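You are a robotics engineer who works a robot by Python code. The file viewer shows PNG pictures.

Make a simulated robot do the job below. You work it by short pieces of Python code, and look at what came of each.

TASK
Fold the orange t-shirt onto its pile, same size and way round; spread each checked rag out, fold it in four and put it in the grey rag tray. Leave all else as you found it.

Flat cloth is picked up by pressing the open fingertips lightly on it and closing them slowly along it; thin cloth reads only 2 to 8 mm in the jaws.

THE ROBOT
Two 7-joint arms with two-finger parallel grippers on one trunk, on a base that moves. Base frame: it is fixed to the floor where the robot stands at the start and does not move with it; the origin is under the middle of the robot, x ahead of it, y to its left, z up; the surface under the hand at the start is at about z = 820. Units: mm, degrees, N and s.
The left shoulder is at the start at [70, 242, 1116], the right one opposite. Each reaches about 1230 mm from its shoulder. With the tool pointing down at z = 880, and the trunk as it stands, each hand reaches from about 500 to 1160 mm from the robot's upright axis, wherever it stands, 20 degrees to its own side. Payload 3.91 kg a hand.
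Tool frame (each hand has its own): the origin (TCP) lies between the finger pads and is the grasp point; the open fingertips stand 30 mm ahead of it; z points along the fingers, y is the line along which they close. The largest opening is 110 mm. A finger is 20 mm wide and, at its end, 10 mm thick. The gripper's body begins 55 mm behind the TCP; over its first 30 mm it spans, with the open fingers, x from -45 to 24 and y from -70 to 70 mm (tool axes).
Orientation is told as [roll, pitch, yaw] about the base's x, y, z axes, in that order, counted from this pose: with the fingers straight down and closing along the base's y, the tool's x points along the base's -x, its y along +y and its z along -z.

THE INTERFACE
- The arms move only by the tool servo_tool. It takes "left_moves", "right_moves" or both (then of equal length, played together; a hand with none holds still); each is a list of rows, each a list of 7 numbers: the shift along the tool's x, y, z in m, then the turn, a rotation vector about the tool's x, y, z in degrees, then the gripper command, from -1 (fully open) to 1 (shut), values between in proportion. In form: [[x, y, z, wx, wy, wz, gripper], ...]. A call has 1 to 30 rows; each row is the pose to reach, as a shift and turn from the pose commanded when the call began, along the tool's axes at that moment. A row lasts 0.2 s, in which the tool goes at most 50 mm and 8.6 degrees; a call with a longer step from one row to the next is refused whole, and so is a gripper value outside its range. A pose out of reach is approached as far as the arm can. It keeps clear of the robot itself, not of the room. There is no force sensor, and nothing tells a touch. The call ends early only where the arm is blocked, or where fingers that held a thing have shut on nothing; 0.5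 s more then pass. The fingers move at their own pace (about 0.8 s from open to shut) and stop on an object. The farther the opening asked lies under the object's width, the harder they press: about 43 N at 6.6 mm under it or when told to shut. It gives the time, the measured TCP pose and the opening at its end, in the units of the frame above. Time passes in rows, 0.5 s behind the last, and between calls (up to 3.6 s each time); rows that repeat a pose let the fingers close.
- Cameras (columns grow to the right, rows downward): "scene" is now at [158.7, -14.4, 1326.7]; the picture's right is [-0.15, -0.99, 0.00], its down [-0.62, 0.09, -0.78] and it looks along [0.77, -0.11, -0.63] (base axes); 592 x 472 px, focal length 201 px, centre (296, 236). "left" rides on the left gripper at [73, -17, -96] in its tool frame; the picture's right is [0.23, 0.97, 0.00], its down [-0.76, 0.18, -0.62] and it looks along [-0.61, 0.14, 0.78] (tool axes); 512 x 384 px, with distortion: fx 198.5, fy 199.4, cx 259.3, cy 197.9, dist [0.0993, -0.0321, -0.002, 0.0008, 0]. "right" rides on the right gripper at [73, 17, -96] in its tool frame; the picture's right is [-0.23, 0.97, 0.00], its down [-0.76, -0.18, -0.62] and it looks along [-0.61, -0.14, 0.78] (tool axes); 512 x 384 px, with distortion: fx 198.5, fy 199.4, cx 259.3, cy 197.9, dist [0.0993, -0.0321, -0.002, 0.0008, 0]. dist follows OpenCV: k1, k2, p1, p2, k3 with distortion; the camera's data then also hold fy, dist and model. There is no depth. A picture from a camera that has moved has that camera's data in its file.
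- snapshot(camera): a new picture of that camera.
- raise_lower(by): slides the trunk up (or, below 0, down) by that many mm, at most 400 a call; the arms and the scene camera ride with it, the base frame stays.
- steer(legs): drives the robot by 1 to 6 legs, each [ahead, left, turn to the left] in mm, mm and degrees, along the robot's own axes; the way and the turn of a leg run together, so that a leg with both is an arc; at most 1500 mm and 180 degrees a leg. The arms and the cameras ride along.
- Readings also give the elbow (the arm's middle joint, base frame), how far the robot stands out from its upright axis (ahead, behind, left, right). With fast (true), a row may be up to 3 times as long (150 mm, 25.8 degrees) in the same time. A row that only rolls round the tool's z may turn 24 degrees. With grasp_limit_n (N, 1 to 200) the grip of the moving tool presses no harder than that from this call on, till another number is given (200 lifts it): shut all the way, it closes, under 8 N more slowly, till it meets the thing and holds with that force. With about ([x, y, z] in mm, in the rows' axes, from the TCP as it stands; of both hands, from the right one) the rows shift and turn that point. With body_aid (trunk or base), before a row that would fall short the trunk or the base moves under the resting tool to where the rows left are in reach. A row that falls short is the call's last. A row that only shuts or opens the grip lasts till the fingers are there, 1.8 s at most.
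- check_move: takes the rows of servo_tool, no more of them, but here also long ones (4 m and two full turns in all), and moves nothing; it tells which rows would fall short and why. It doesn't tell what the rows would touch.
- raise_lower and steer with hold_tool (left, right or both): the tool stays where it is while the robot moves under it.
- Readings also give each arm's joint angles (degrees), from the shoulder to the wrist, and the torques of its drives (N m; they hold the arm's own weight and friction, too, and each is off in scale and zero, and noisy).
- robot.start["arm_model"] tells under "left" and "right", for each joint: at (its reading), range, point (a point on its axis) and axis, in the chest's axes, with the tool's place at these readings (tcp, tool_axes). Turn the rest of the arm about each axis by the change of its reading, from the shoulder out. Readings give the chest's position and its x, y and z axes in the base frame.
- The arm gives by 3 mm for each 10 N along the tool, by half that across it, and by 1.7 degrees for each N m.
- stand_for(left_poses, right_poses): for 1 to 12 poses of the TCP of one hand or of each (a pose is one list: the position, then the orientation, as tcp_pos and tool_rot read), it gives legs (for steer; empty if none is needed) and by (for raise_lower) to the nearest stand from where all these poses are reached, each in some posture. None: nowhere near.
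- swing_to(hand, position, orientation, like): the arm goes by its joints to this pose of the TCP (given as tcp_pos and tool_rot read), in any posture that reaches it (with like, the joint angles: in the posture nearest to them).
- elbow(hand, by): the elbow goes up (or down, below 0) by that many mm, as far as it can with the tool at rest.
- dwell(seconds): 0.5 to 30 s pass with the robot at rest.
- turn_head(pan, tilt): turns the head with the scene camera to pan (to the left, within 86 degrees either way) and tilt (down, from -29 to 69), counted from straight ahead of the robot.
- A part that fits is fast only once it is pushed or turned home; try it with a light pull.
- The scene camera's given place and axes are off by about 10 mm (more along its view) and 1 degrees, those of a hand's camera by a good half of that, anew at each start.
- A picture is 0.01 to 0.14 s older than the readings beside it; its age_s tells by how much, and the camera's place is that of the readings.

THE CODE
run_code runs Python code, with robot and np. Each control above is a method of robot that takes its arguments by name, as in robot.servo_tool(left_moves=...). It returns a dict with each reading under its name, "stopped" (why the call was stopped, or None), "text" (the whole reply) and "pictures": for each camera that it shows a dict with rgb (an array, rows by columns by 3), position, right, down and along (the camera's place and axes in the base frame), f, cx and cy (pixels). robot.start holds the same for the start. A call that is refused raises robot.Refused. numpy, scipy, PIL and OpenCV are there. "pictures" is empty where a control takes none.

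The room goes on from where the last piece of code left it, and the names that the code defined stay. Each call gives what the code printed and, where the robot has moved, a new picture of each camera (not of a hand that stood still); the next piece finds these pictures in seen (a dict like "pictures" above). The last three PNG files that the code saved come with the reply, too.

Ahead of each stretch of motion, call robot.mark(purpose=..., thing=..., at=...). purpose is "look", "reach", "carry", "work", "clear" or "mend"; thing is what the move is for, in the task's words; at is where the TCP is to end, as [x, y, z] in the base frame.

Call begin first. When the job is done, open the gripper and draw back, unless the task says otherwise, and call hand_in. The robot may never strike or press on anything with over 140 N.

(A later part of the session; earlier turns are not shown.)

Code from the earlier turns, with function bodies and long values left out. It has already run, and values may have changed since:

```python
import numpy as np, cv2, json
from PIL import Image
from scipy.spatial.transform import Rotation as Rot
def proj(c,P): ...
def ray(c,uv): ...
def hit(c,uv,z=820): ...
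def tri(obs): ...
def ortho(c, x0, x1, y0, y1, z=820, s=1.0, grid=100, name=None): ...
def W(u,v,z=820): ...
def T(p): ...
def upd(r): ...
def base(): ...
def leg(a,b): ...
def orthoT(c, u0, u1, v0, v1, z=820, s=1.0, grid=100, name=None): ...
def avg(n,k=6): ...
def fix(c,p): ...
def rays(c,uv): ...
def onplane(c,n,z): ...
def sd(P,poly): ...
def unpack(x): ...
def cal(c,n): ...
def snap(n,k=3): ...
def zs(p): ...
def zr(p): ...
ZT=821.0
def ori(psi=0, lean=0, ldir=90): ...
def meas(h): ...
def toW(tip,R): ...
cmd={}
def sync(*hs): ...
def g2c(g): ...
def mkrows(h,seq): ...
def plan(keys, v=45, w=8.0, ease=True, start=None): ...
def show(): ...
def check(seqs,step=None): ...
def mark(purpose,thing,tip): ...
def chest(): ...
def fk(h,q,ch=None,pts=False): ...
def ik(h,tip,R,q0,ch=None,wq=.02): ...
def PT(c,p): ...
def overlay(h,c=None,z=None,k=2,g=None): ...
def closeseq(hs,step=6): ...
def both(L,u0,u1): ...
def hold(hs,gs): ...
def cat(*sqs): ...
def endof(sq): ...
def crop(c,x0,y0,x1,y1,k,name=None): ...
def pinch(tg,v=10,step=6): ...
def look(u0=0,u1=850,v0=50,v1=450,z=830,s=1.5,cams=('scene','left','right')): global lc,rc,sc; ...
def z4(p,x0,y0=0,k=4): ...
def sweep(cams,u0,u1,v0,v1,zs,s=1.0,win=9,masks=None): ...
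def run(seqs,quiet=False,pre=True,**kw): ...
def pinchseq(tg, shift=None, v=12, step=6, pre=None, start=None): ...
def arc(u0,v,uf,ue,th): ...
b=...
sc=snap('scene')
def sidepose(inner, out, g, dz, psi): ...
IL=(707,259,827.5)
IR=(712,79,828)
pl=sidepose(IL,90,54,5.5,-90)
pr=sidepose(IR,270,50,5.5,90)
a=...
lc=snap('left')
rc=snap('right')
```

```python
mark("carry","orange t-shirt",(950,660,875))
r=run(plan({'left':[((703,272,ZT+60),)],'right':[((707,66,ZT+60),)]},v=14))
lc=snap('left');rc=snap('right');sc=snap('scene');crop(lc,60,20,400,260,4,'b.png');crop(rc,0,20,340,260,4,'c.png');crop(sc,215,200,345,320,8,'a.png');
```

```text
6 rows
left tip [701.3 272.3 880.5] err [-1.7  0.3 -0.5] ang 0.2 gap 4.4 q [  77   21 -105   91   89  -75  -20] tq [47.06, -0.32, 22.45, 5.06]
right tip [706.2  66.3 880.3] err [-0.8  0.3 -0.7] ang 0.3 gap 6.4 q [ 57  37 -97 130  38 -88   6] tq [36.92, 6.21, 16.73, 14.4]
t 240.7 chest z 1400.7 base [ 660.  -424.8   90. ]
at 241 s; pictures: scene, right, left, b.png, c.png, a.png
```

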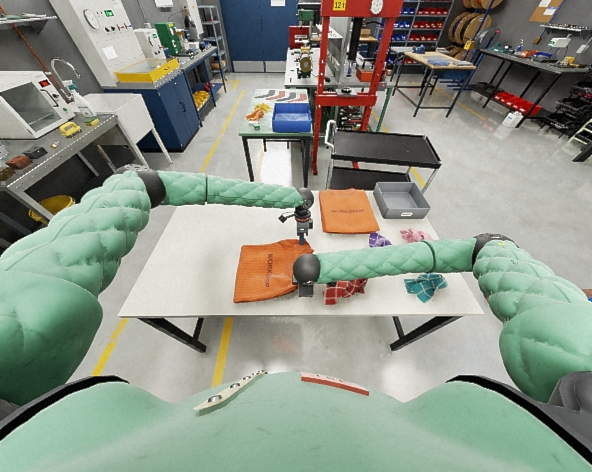

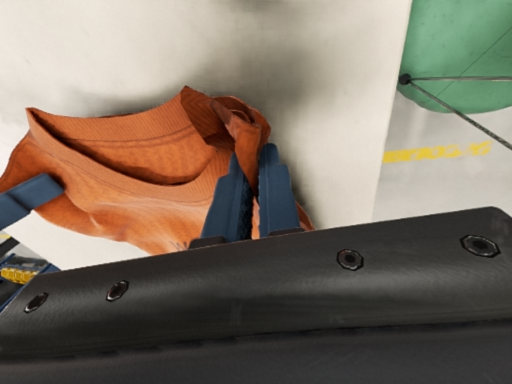

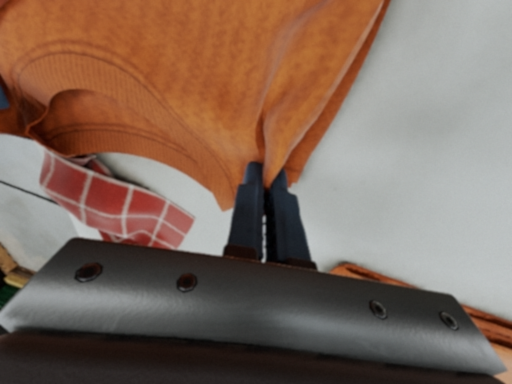

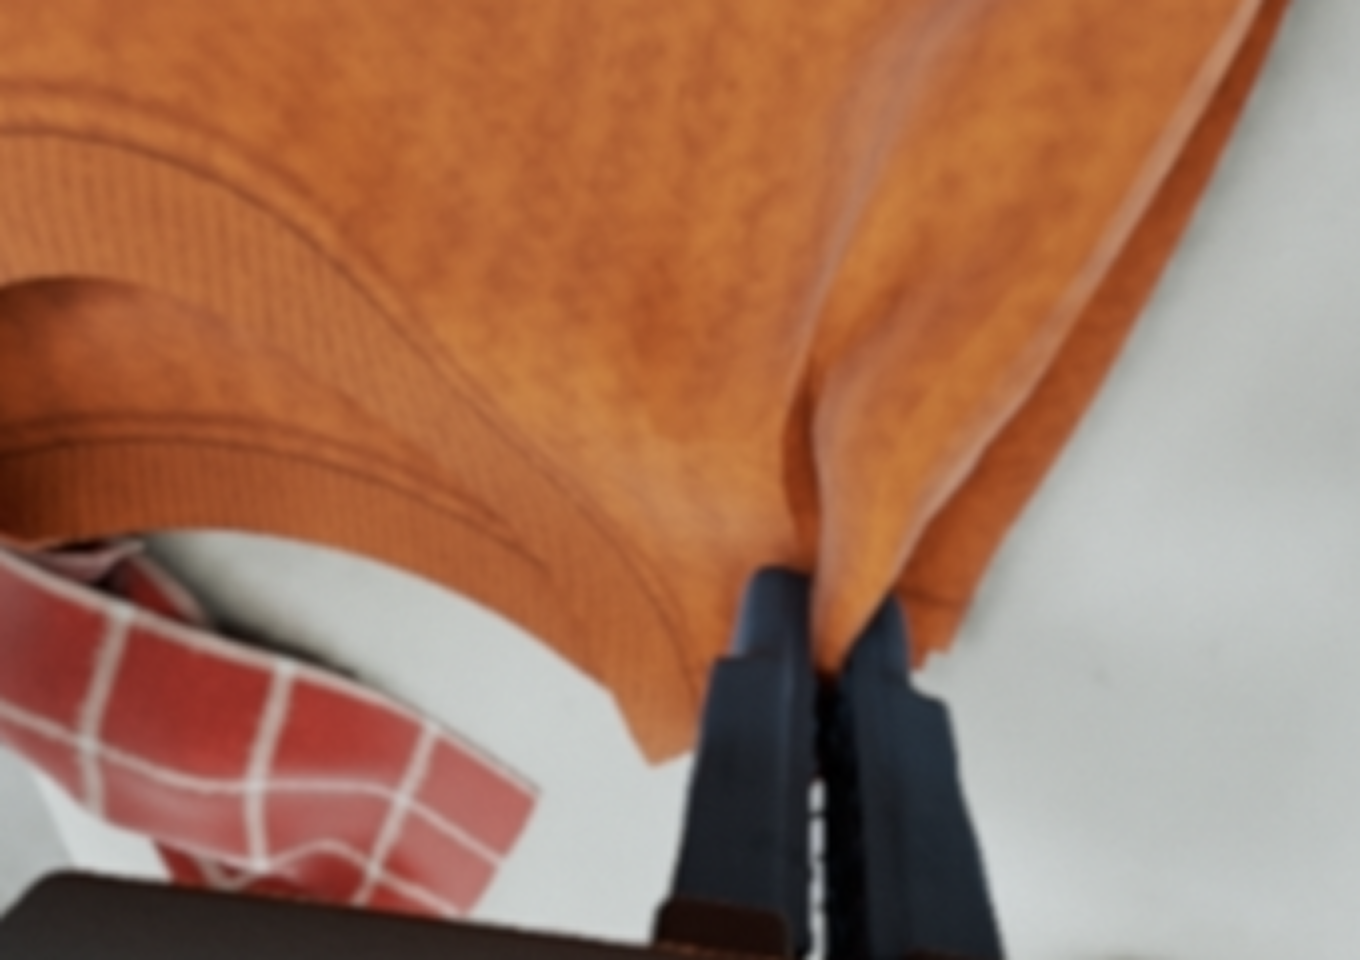

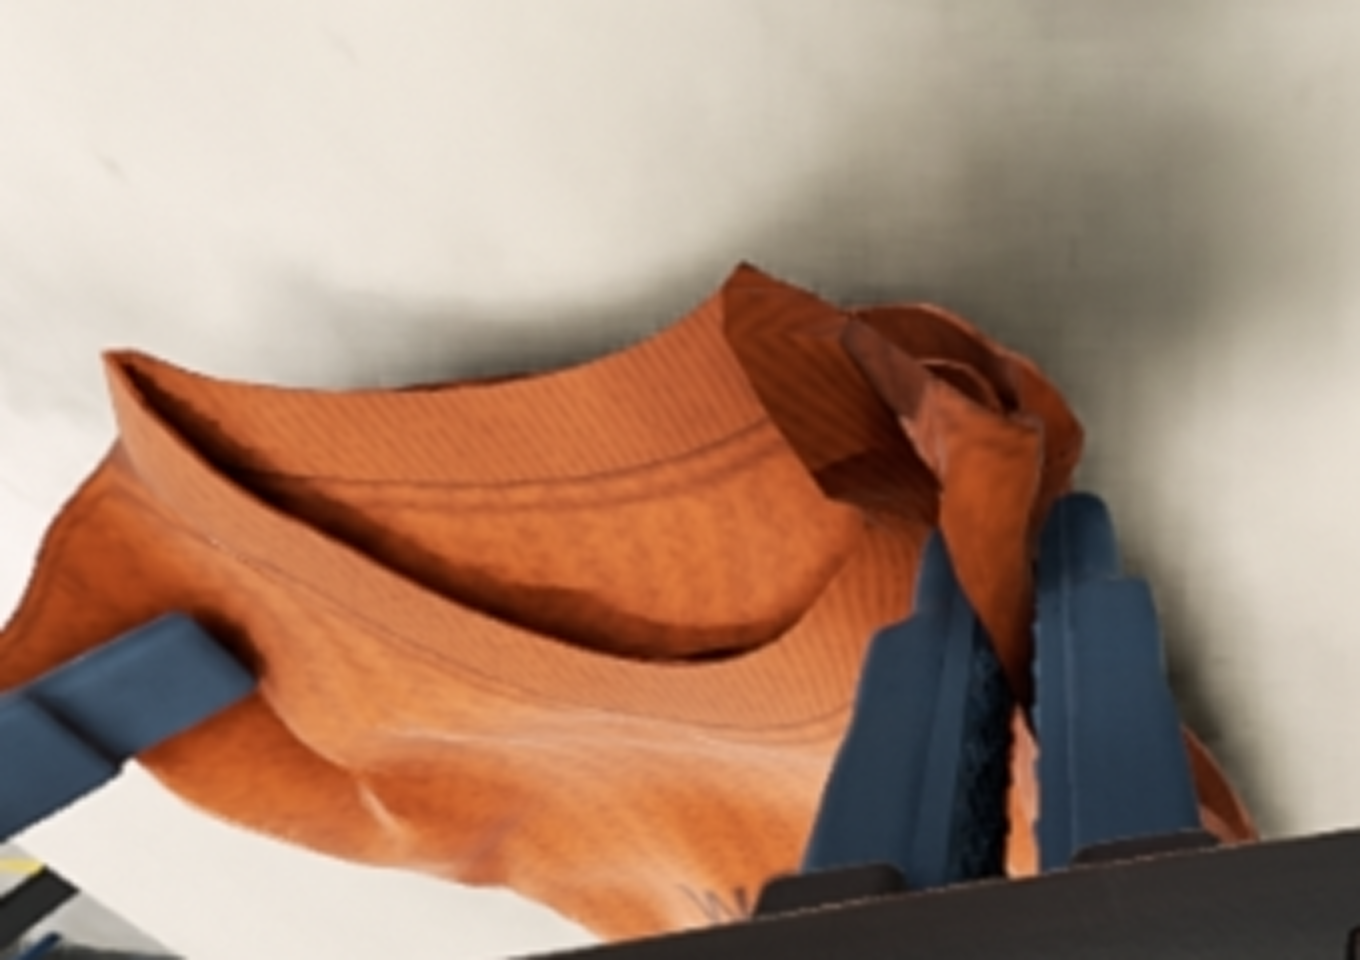

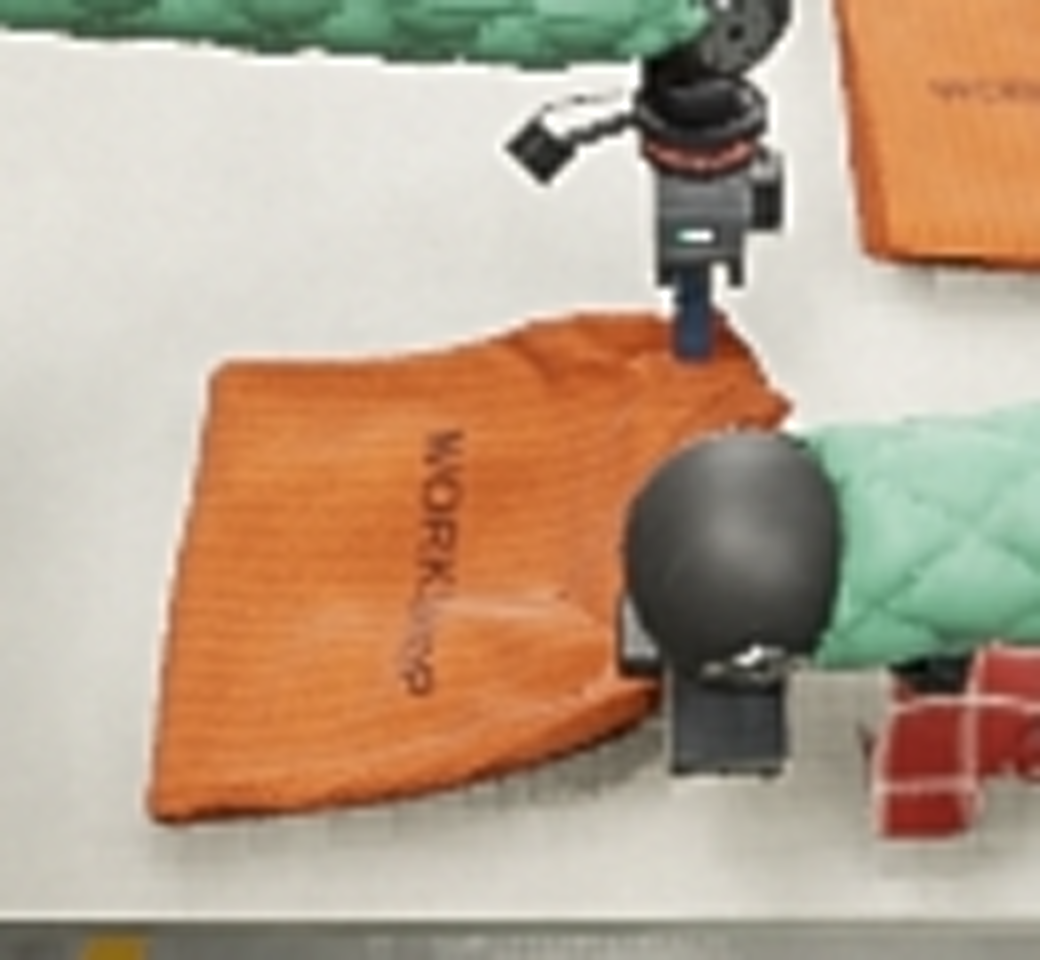

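```python
print(T(hit(lc,(60+950/4,20+655/4),823)),T(hit(lc,(60+1100/4,20+385/4),823)))
mark("mend","orange t-shirt",(706,290,ZT))
a=plan({'left':[((707,272,ZT+12),)],'right':[((711,67,ZT+9),)]},v=16)
IL2=np.array([705,257,837.])
b={'left':[sidepose(IL2,90,g,9,-90) for g in (22,42,60)],'right':[a['right'][-1]]*3}
r=run(cat(a,b))
lc=snap('left');Image.fromarray(overlay('left',lc,k=3,z=822)[:850]).save('b.png')
```

```text
[733.6 305.4 823. ] [665.  311.3 823. ]
8 rows
left tip [703.3 292.4 831.9] err [-1.7  0.7 -0.6] ang 0.1 gap 59.6 q [  74   20 -107   88   82  -70  -19] tq [47.4, 0.5, 20.89, 6.07]
right tip [710.1  67.1 829.5] err [-0.9  0.1 -0.5] ang 0.4 gap 6.8 q [ 54  37 -99 126  34 -84   5] tq [35.54, 6.1, 15.91, 13.55]
t 243.3 chest z 1401.0 base [ 660.  -424.8   90. ]
at 244 s; pictures: scene, right, left, b.png
```

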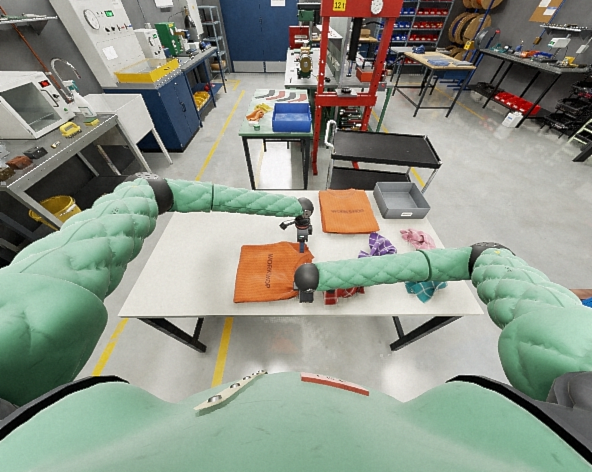

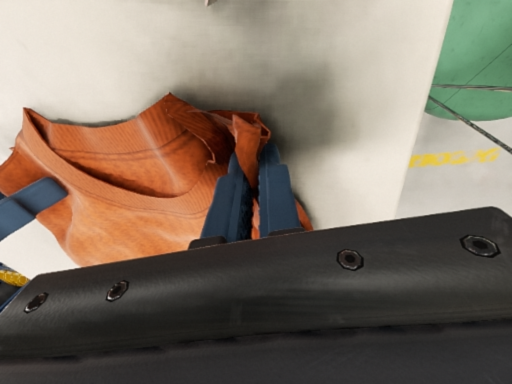

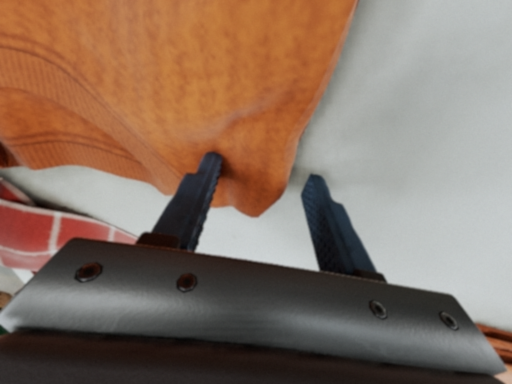

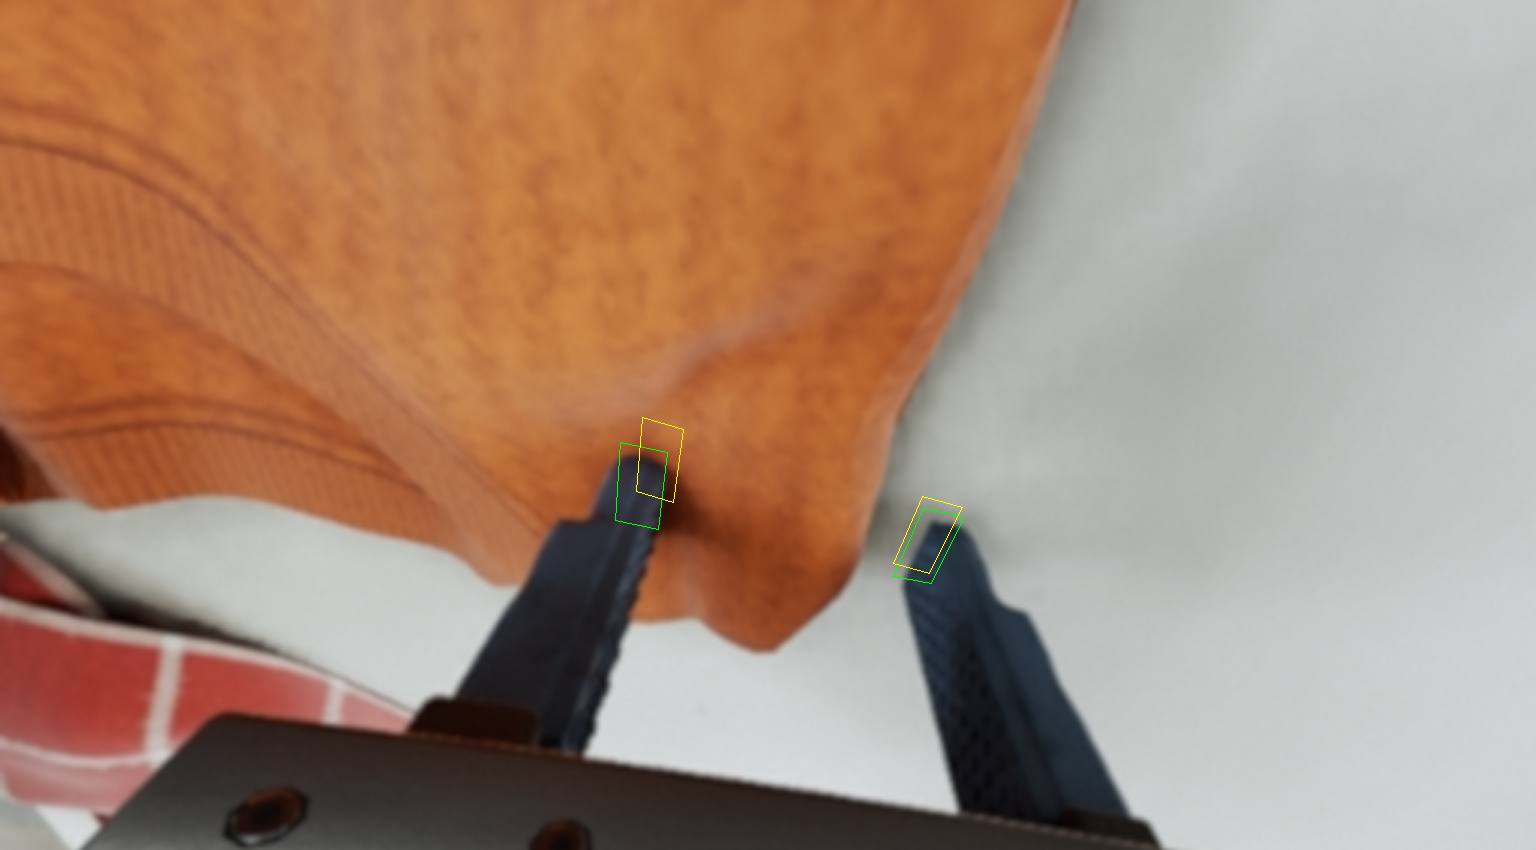

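```python
def outpose(u,vi,out,g,zo,dz,psi,amax=16):
    ge=max(g,12)+10;a=min(amax,np.degrees(np.arcsin(min(1,dz/ge))));s=1 if out==90 else -1
    return np.array([u,vi+s*ge/2*np.cos(np.radians(a)),zo+ge/2*np.sin(np.radians(a))]),ori(psi,a,out+180),g
G=[60,60,54,48,42,36,30,24,18,12,0,0]
a={'left':[outpose(703,257+min(60-g,48)*.12,90,g,820.0+(3 if i==0 else 0),10,-90) for i,g in enumerate(G)]}
r=run(a)
r=run(plan({'left':[((701,274,ZT+65),)],'right':[((707,66,ZT+65),)]},v=14))
lc=snap('left');rc=snap('right');sc=snap('scene');crop(lc,60,20,400,260,4,'b.png');crop(rc,0,20,340,260,4,'c.png');crop(sc,215,200,345,320,8,'a.png');
```

```text
12 rows
left tip [702.  273.8 825.9] err [-1.   0.5  2.8] ang 0.3 gap 9.2 q [  73   19 -106   85   90  -74  -24] tq [40.98, -0.56, 16.01, 4.23]
right tip [709.9  67.2 829.5] err [-1.1  0.2 -0.5] ang 0.5 gap 6.8 q [ 54  37 -99 126  34 -84   5] tq [35.11, 6.28, 15.78, 14.22]
t 251.3 chest z 1401.6 base [ 660.  -424.8   90. ]
6 rows
left tip [699.3 274.  885.9] err [-1.7  0.  -0.1] ang 0.3 gap 8.8 q [  77   21 -104   90   92  -77  -21] tq [47.5, 0.13, 22.42, 4.5]
right tip [706.3  66.4 885. ] err [-0.7  0.4 -1. ] ang 0.3 gap 6.4 q [ 57  37 -97 130  39 -88   6] tq [36.98, 5.17, 16.98, 14.45]
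t 252.8 chest z 1400.5 base [ 660.  -424.8   90. ]
at 253 s; pictures: scene, right, left, b.png, c.png, a.png
```

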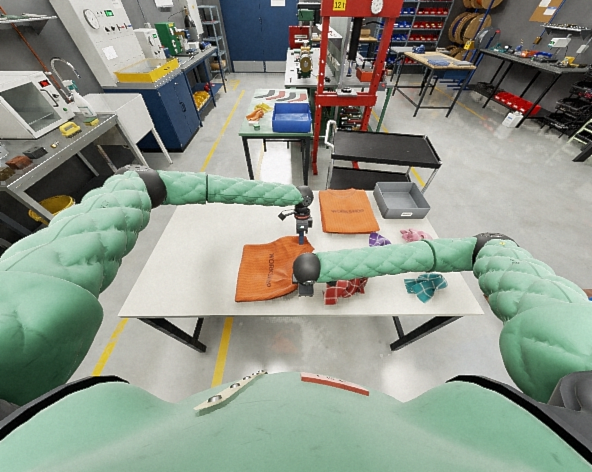

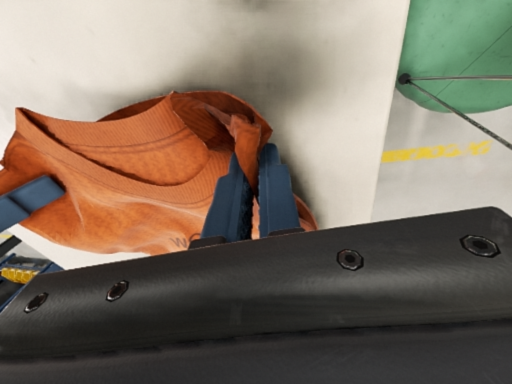

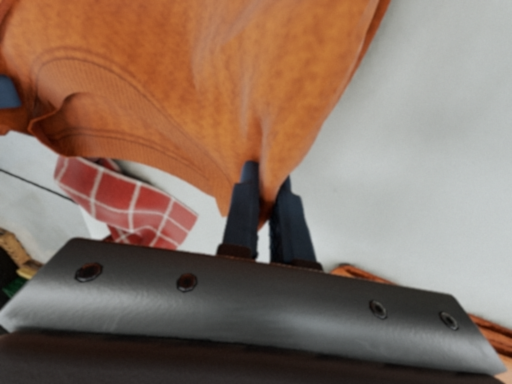

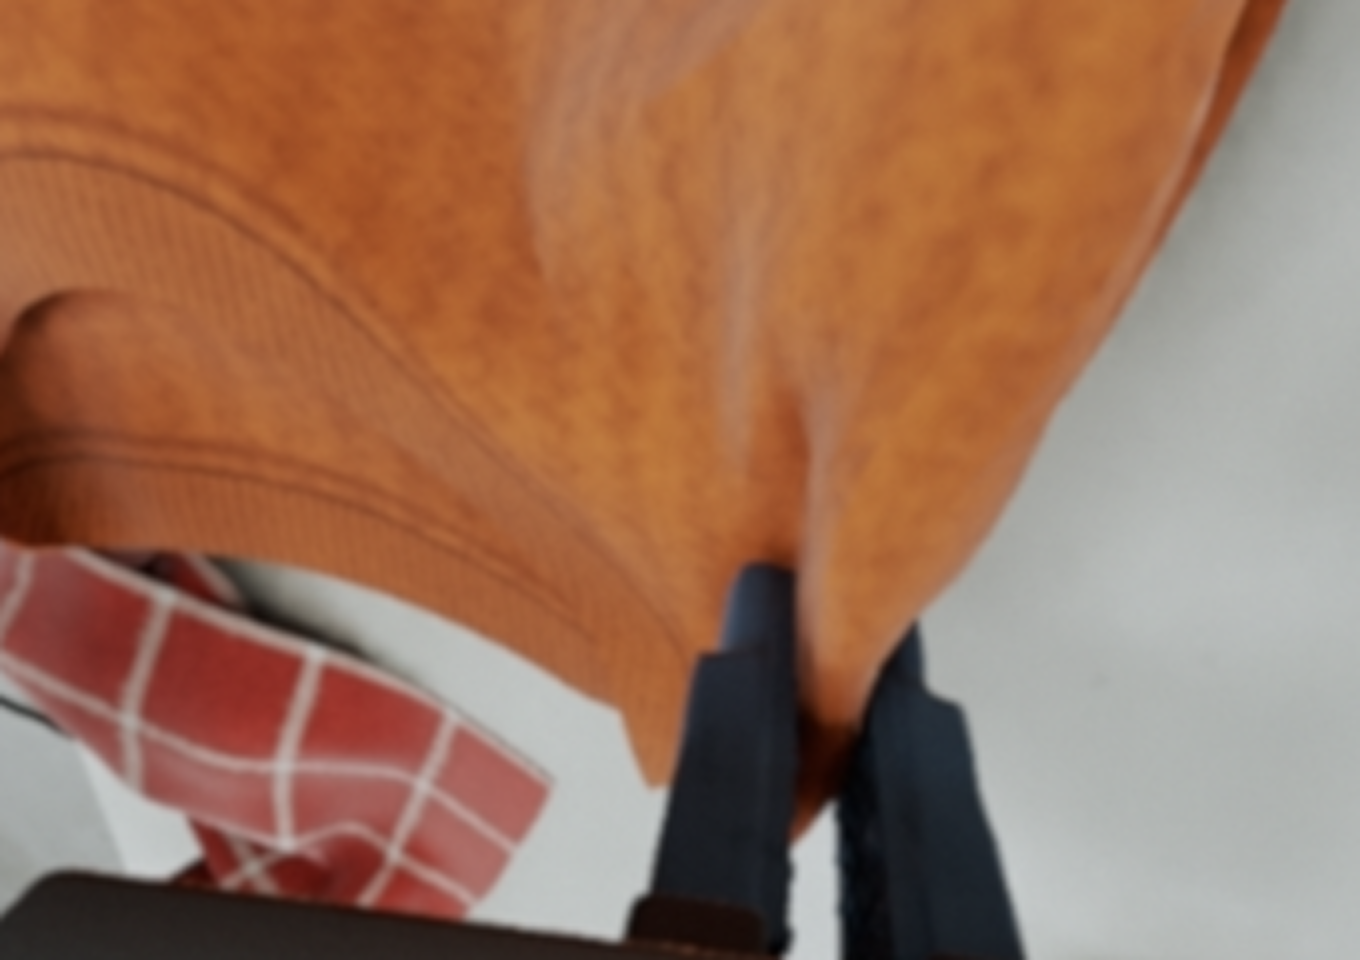

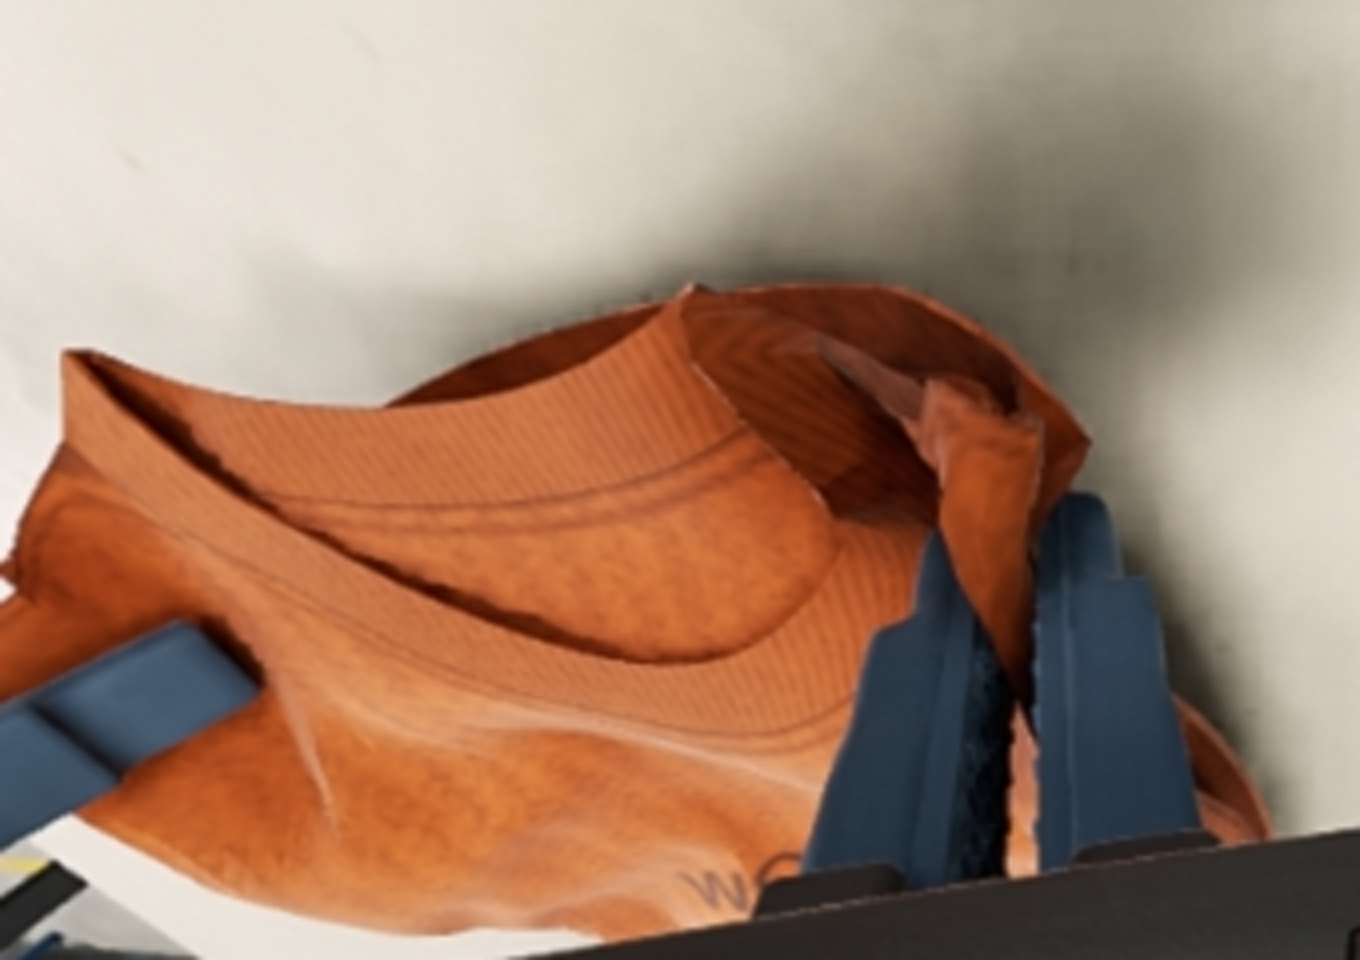

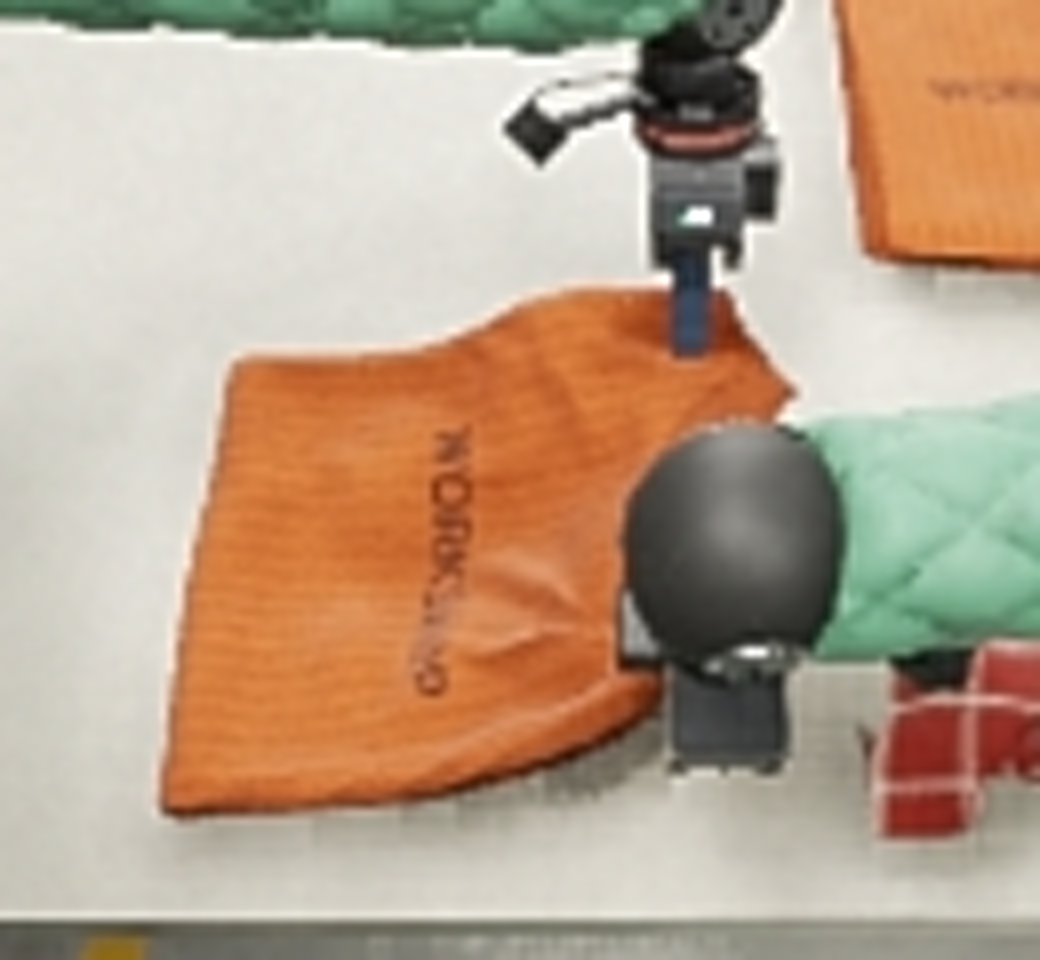

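```python
RG={h:cmd[h][1] for h in cmd}
def pk(c,phi,lam,d=108):
    Rz=Rot.from_euler('z',phi,degrees=True);Rl=Rot.from_euler('y',-lam,degrees=True)
    return {'left':(np.array(c,float)+Rz.apply([-3,d,0]),Rz*Rl*RG['left']),'right':(np.array(c,float)+Rz.apply([3,-d,0]),Rz*Rl*RG['right'])}
def keys(L): 
    P=[pk(*a) for a in L];return {h:[p[h] for p in P] for h in ('left','right')}
mark("carry","orange t-shirt",(950,660,875))
sq=plan(keys([((685,172,ZT+180),0,15),((650,200,ZT+335),8,28),((650,260,ZT+375),45,30),((660,270,ZT+380),90,30)]),v=[25,28,25,25],w=6.5)
check(sq)
r=run(sq)
sc=snap('scene');crop(sc,200,110,400,310,5,'a.png');
```

```text
25 rows: every row is in reach
25 rows
left tip [ 550.3  266.4 1200.5] err [-1.7 -0.6 -0.5] ang 0.3 gap 7.6 q [ 89  53 -90 130  62 -68  79] tq [34.3, 1.47, 21.94, 1.41]
right tip [ 767.6  272.3 1200.5] err [-0.4 -0.7 -0.5] ang 0.3 gap 6.4 q [ 112   47 -116  129   64  -56  -92] tq [43.11, -4.54, 19.76, 2.01]
t 259.2 chest z 1400.9 base [ 660.  -424.8   90. ]
at 260 s; pictures: scene, right, left, a.png
```

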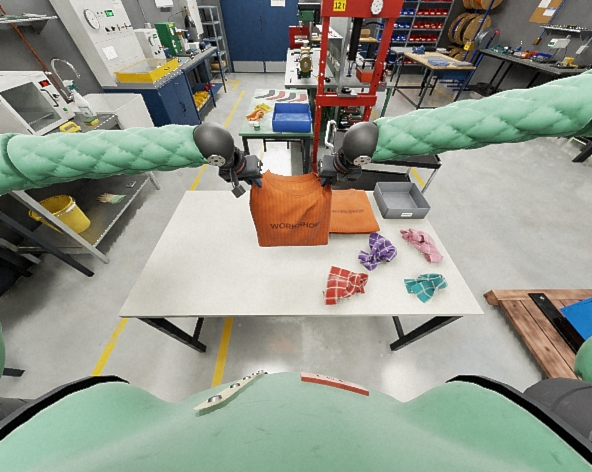

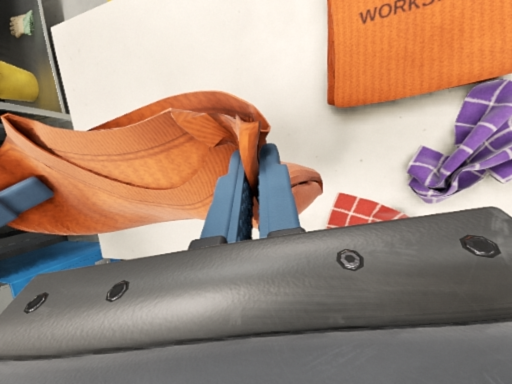

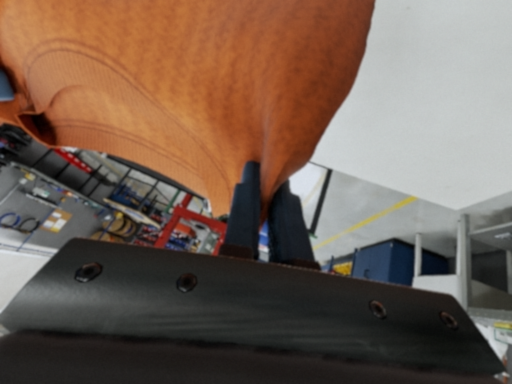

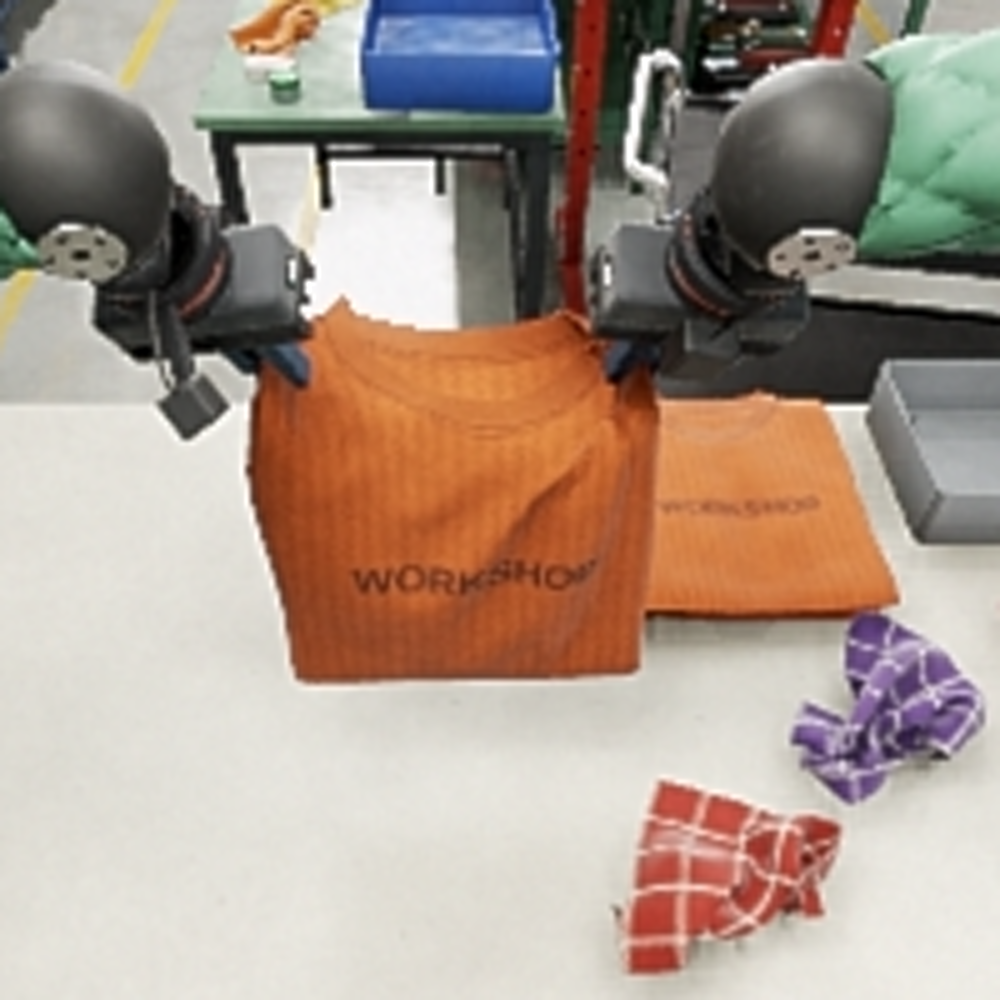

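```python
rc=snap('right')
p,e=tri([(sc,z4((638,672),200,110,5)),(rc,(321,184))]);print(T(p),e, T(hit(sc,z4((298,681),200,110,5),p[2])))
r=upd(robot.steer(legs=[[90,-295,0]]));print(r['stopped']);sync();show()
sc=snap('scene');rc=snap('right');crop(sc,200,110,400,310,5,'a.png');orthoT(rc,780,1200,300,780,z=856,s=2,grid=50,name='b.png');
```

```text
[805.5 226.5 938.8] [np.float64(1.3411322550989024), np.float64(1.341132255098793)] [525.5 215.7 938.8]
None
left tip [ 842.2  355.6 1201.4] err [0. 0. 0.] ang 0.0 gap 7.6 q [ 89  53 -90 130  62 -68  78] tq [35.89, 1.36, 21.39, 2.12]
right tip [1059.4  362.7 1201.3] err [0. 0. 0.] ang 0.0 gap 6.4 q [ 112   47 -116  129   63  -56  -92] tq [42.07, -4.3, 19.94, 1.13]
t 262.6 chest z 1401.0 base [ 956.6 -334.8   90.4]
at 264 s; pictures: scene, right, left, a.png, b.png
```

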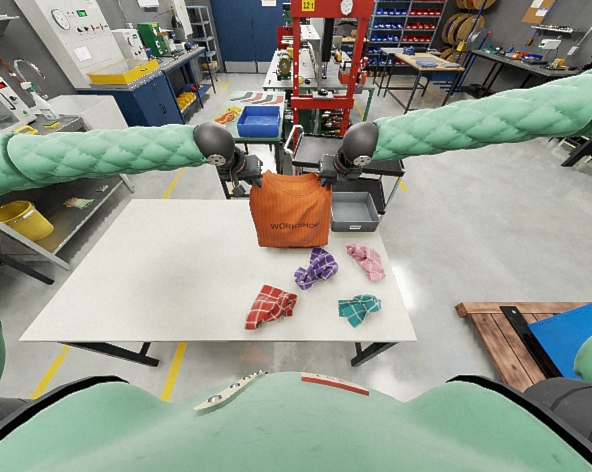

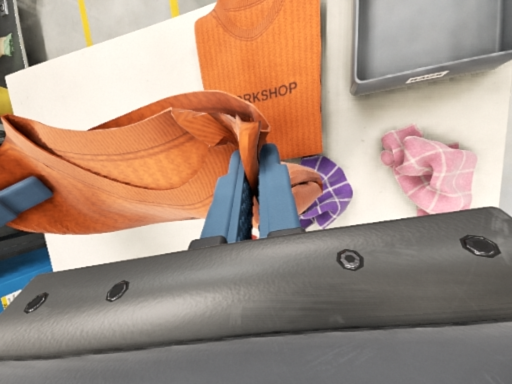

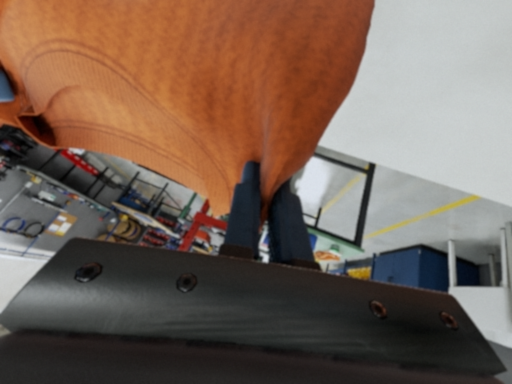

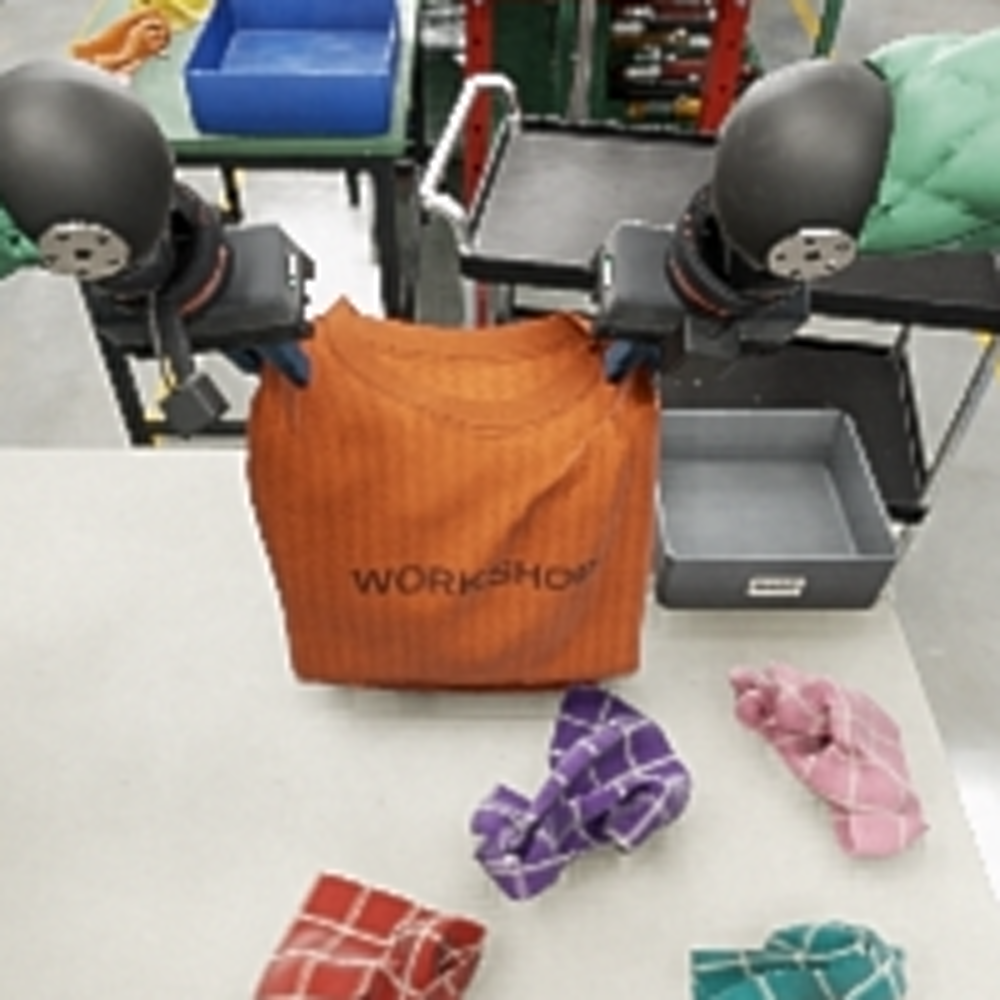

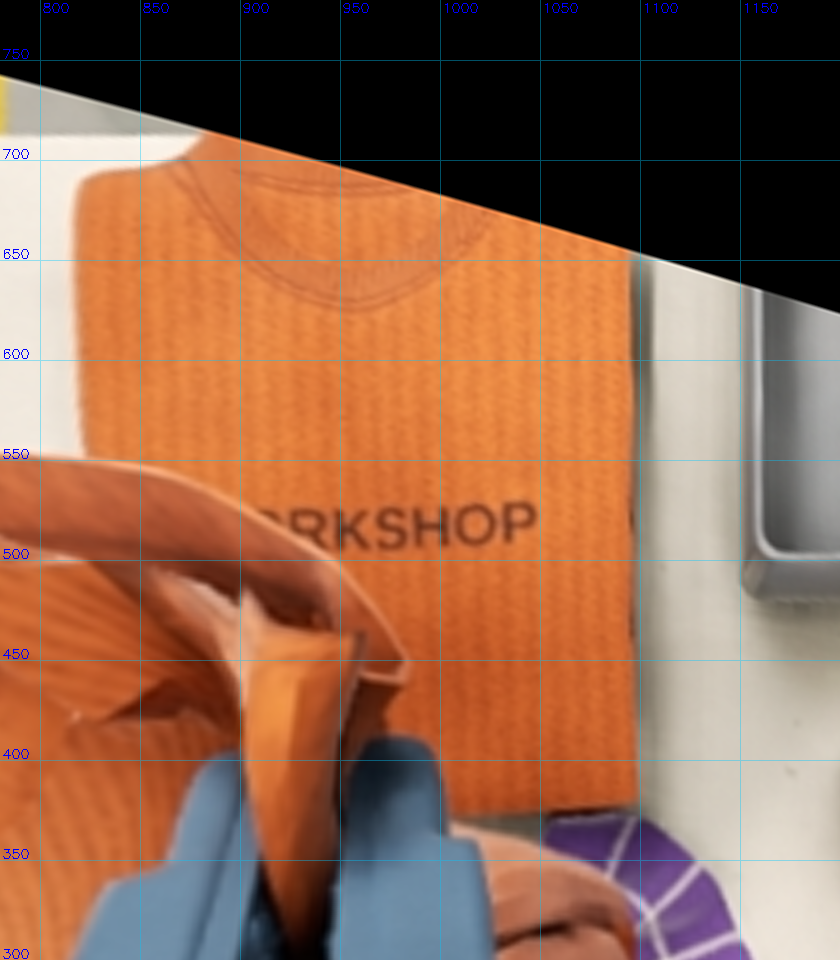

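```python
sq=plan(keys([((954,395,1160),90,30),((954,416,1120),90,30),((954,470,1075),90,27),((953,553,995),90,18),((953,620,922),90,8),((952,652,885),90,2)]),v=[22,20,22,25,25,15])
r=run(sq)
sc=snap('scene');rc=snap('right');lc=snap('left');crop(sc,230,150,380,280,8,'a.png')
Image.fromarray(np.hstack([orthoT(sc,760,1160,320,780,z=870,s=1.8,grid=50),orthoT(lc,760,1160,320,780,z=870,s=1.8,grid=50)])).save('b.png')
```

```text
22 rows
left tip [844.7 651.  883.6] err [ 0.7  2.  -1.4] ang 0.2 gap 7.2 q [ 72  24 -91  59  93 -63  31] tq [53.8, 3.84, 20.4, 3.59]
right tip [1060.5  655.9  883.9] err [ 0.5  0.9 -1.1] ang 0.5 gap 6.4 q [  81   21 -110   58  107  -56 -148] tq [64.69, 2.53, 18.12, 1.29]
t 269.6 chest z 1401.1 base [ 956.2 -334.8   90.4]
at 271 s; pictures: scene, right, left, a.png, b.png
```

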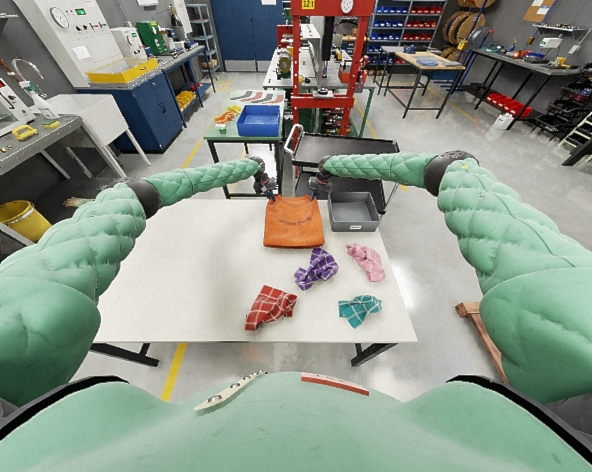

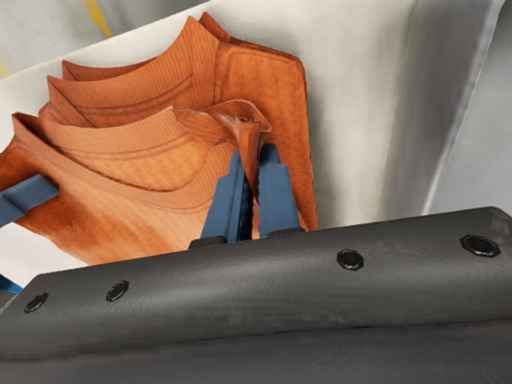

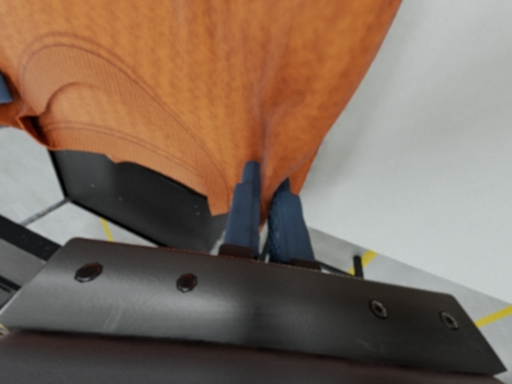

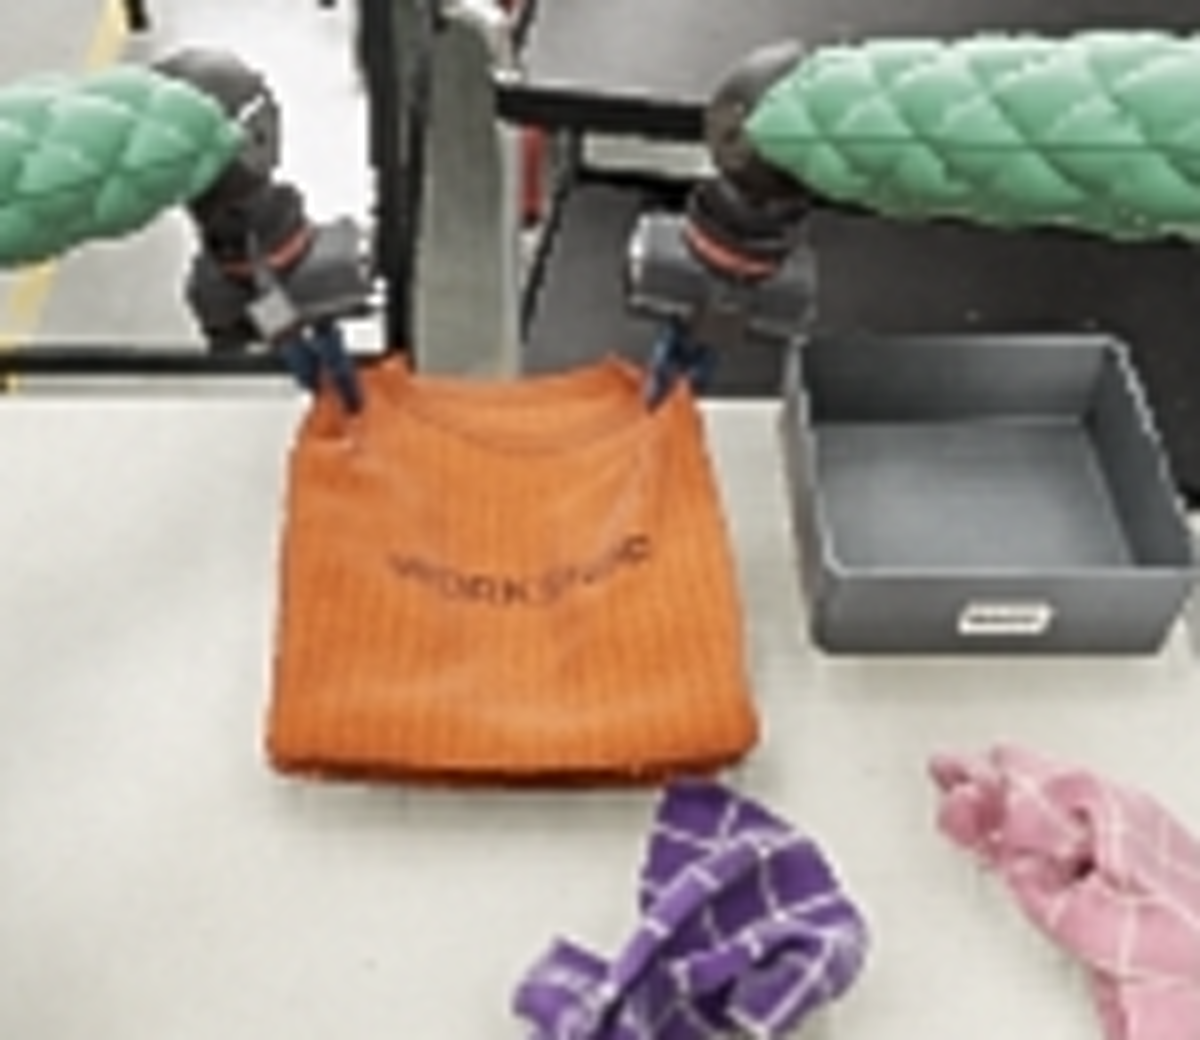

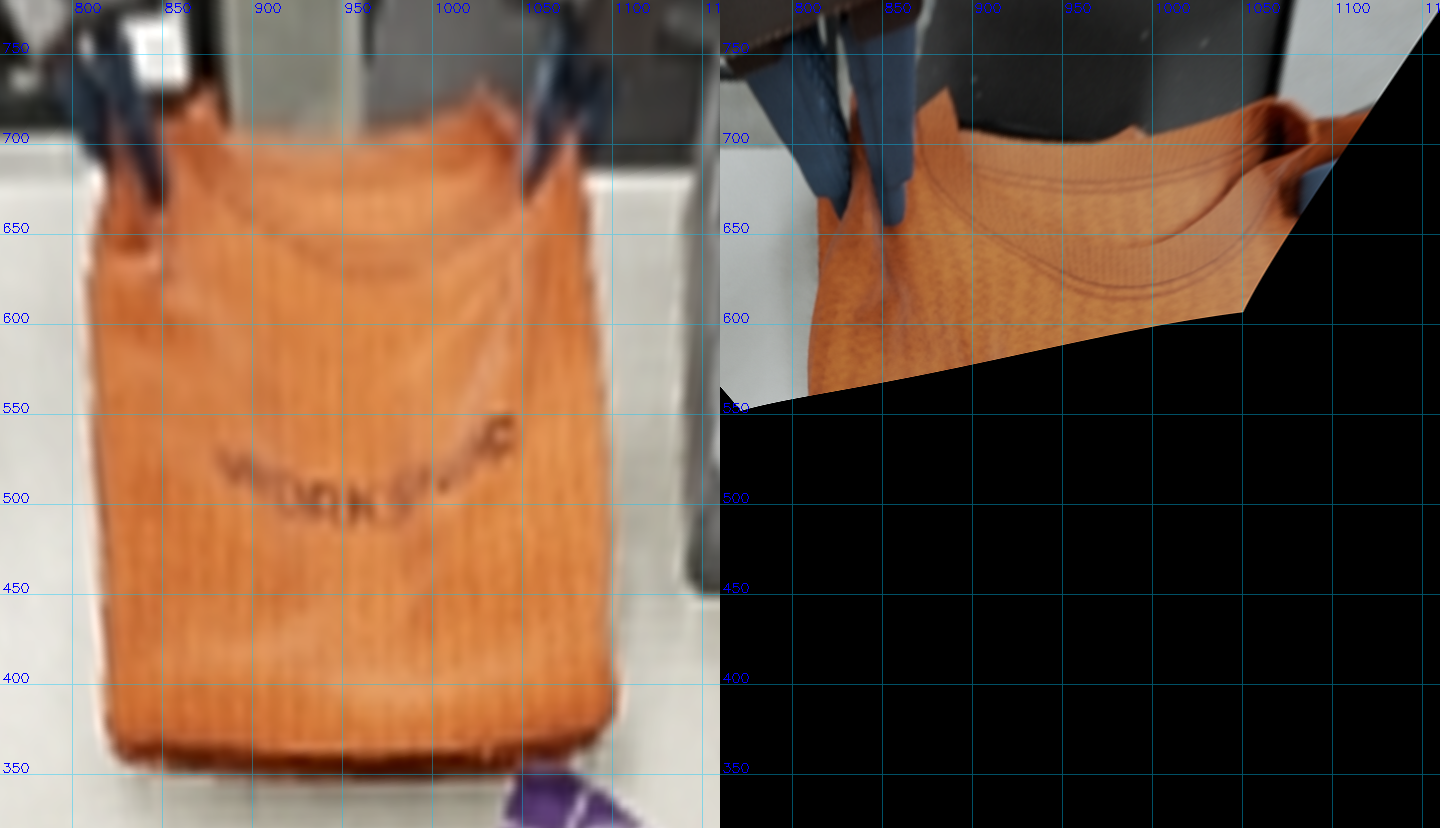

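```python
a=plan(keys([((953,660,866),90,0,110)]),v=8)
e=endof(a)
b={h:[(e[h][0]+[s*(g-7)/2,0,0],e[h][1],g) for g in (22,38,48)] for h,s in (('left',-1),('right',1))}
e=endof(b)
c=plan({'left':[(e['left'][0]+[-6,0,55],),((780,600,1030),ori(0,0),50)],'right':[(e['right'][0]+[6,0,55],),((1090,560,1060),ori(130,0),50)]},v=[18,40],start=e)
mark("clear","orange t-shirt",(780,600,1030))
r=run(cat(a,b,c))
look(760,1160,320,780,z=868,s=1.3);crop(sc,230,150,380,280,8,'b.png');crop(rc,100,0,512,260,3.5,'c.png');
```

```text
18 rows
left tip [ 780.6  601.5 1029.6] err [ 0.6  1.5 -0.4] ang 0.1 gap 50.8 q [ 85  32 -98  76  88 -79  45] tq [51.25, 1.04, 22.34, 1.99]
right tip [1091.2  560.6 1058.9] err [ 1.2  0.6 -1.1] ang 0.2 gap 48.4 q [ 102   28 -122   84  104  -65  -79] tq [59.18, -0.89, 20.49, -0.79]
t 276.3 chest z 1400.7 base [ 956.2 -334.8   90.4]
at 276 s; pictures: scene, right, left, a.png, b.png, c.png
```

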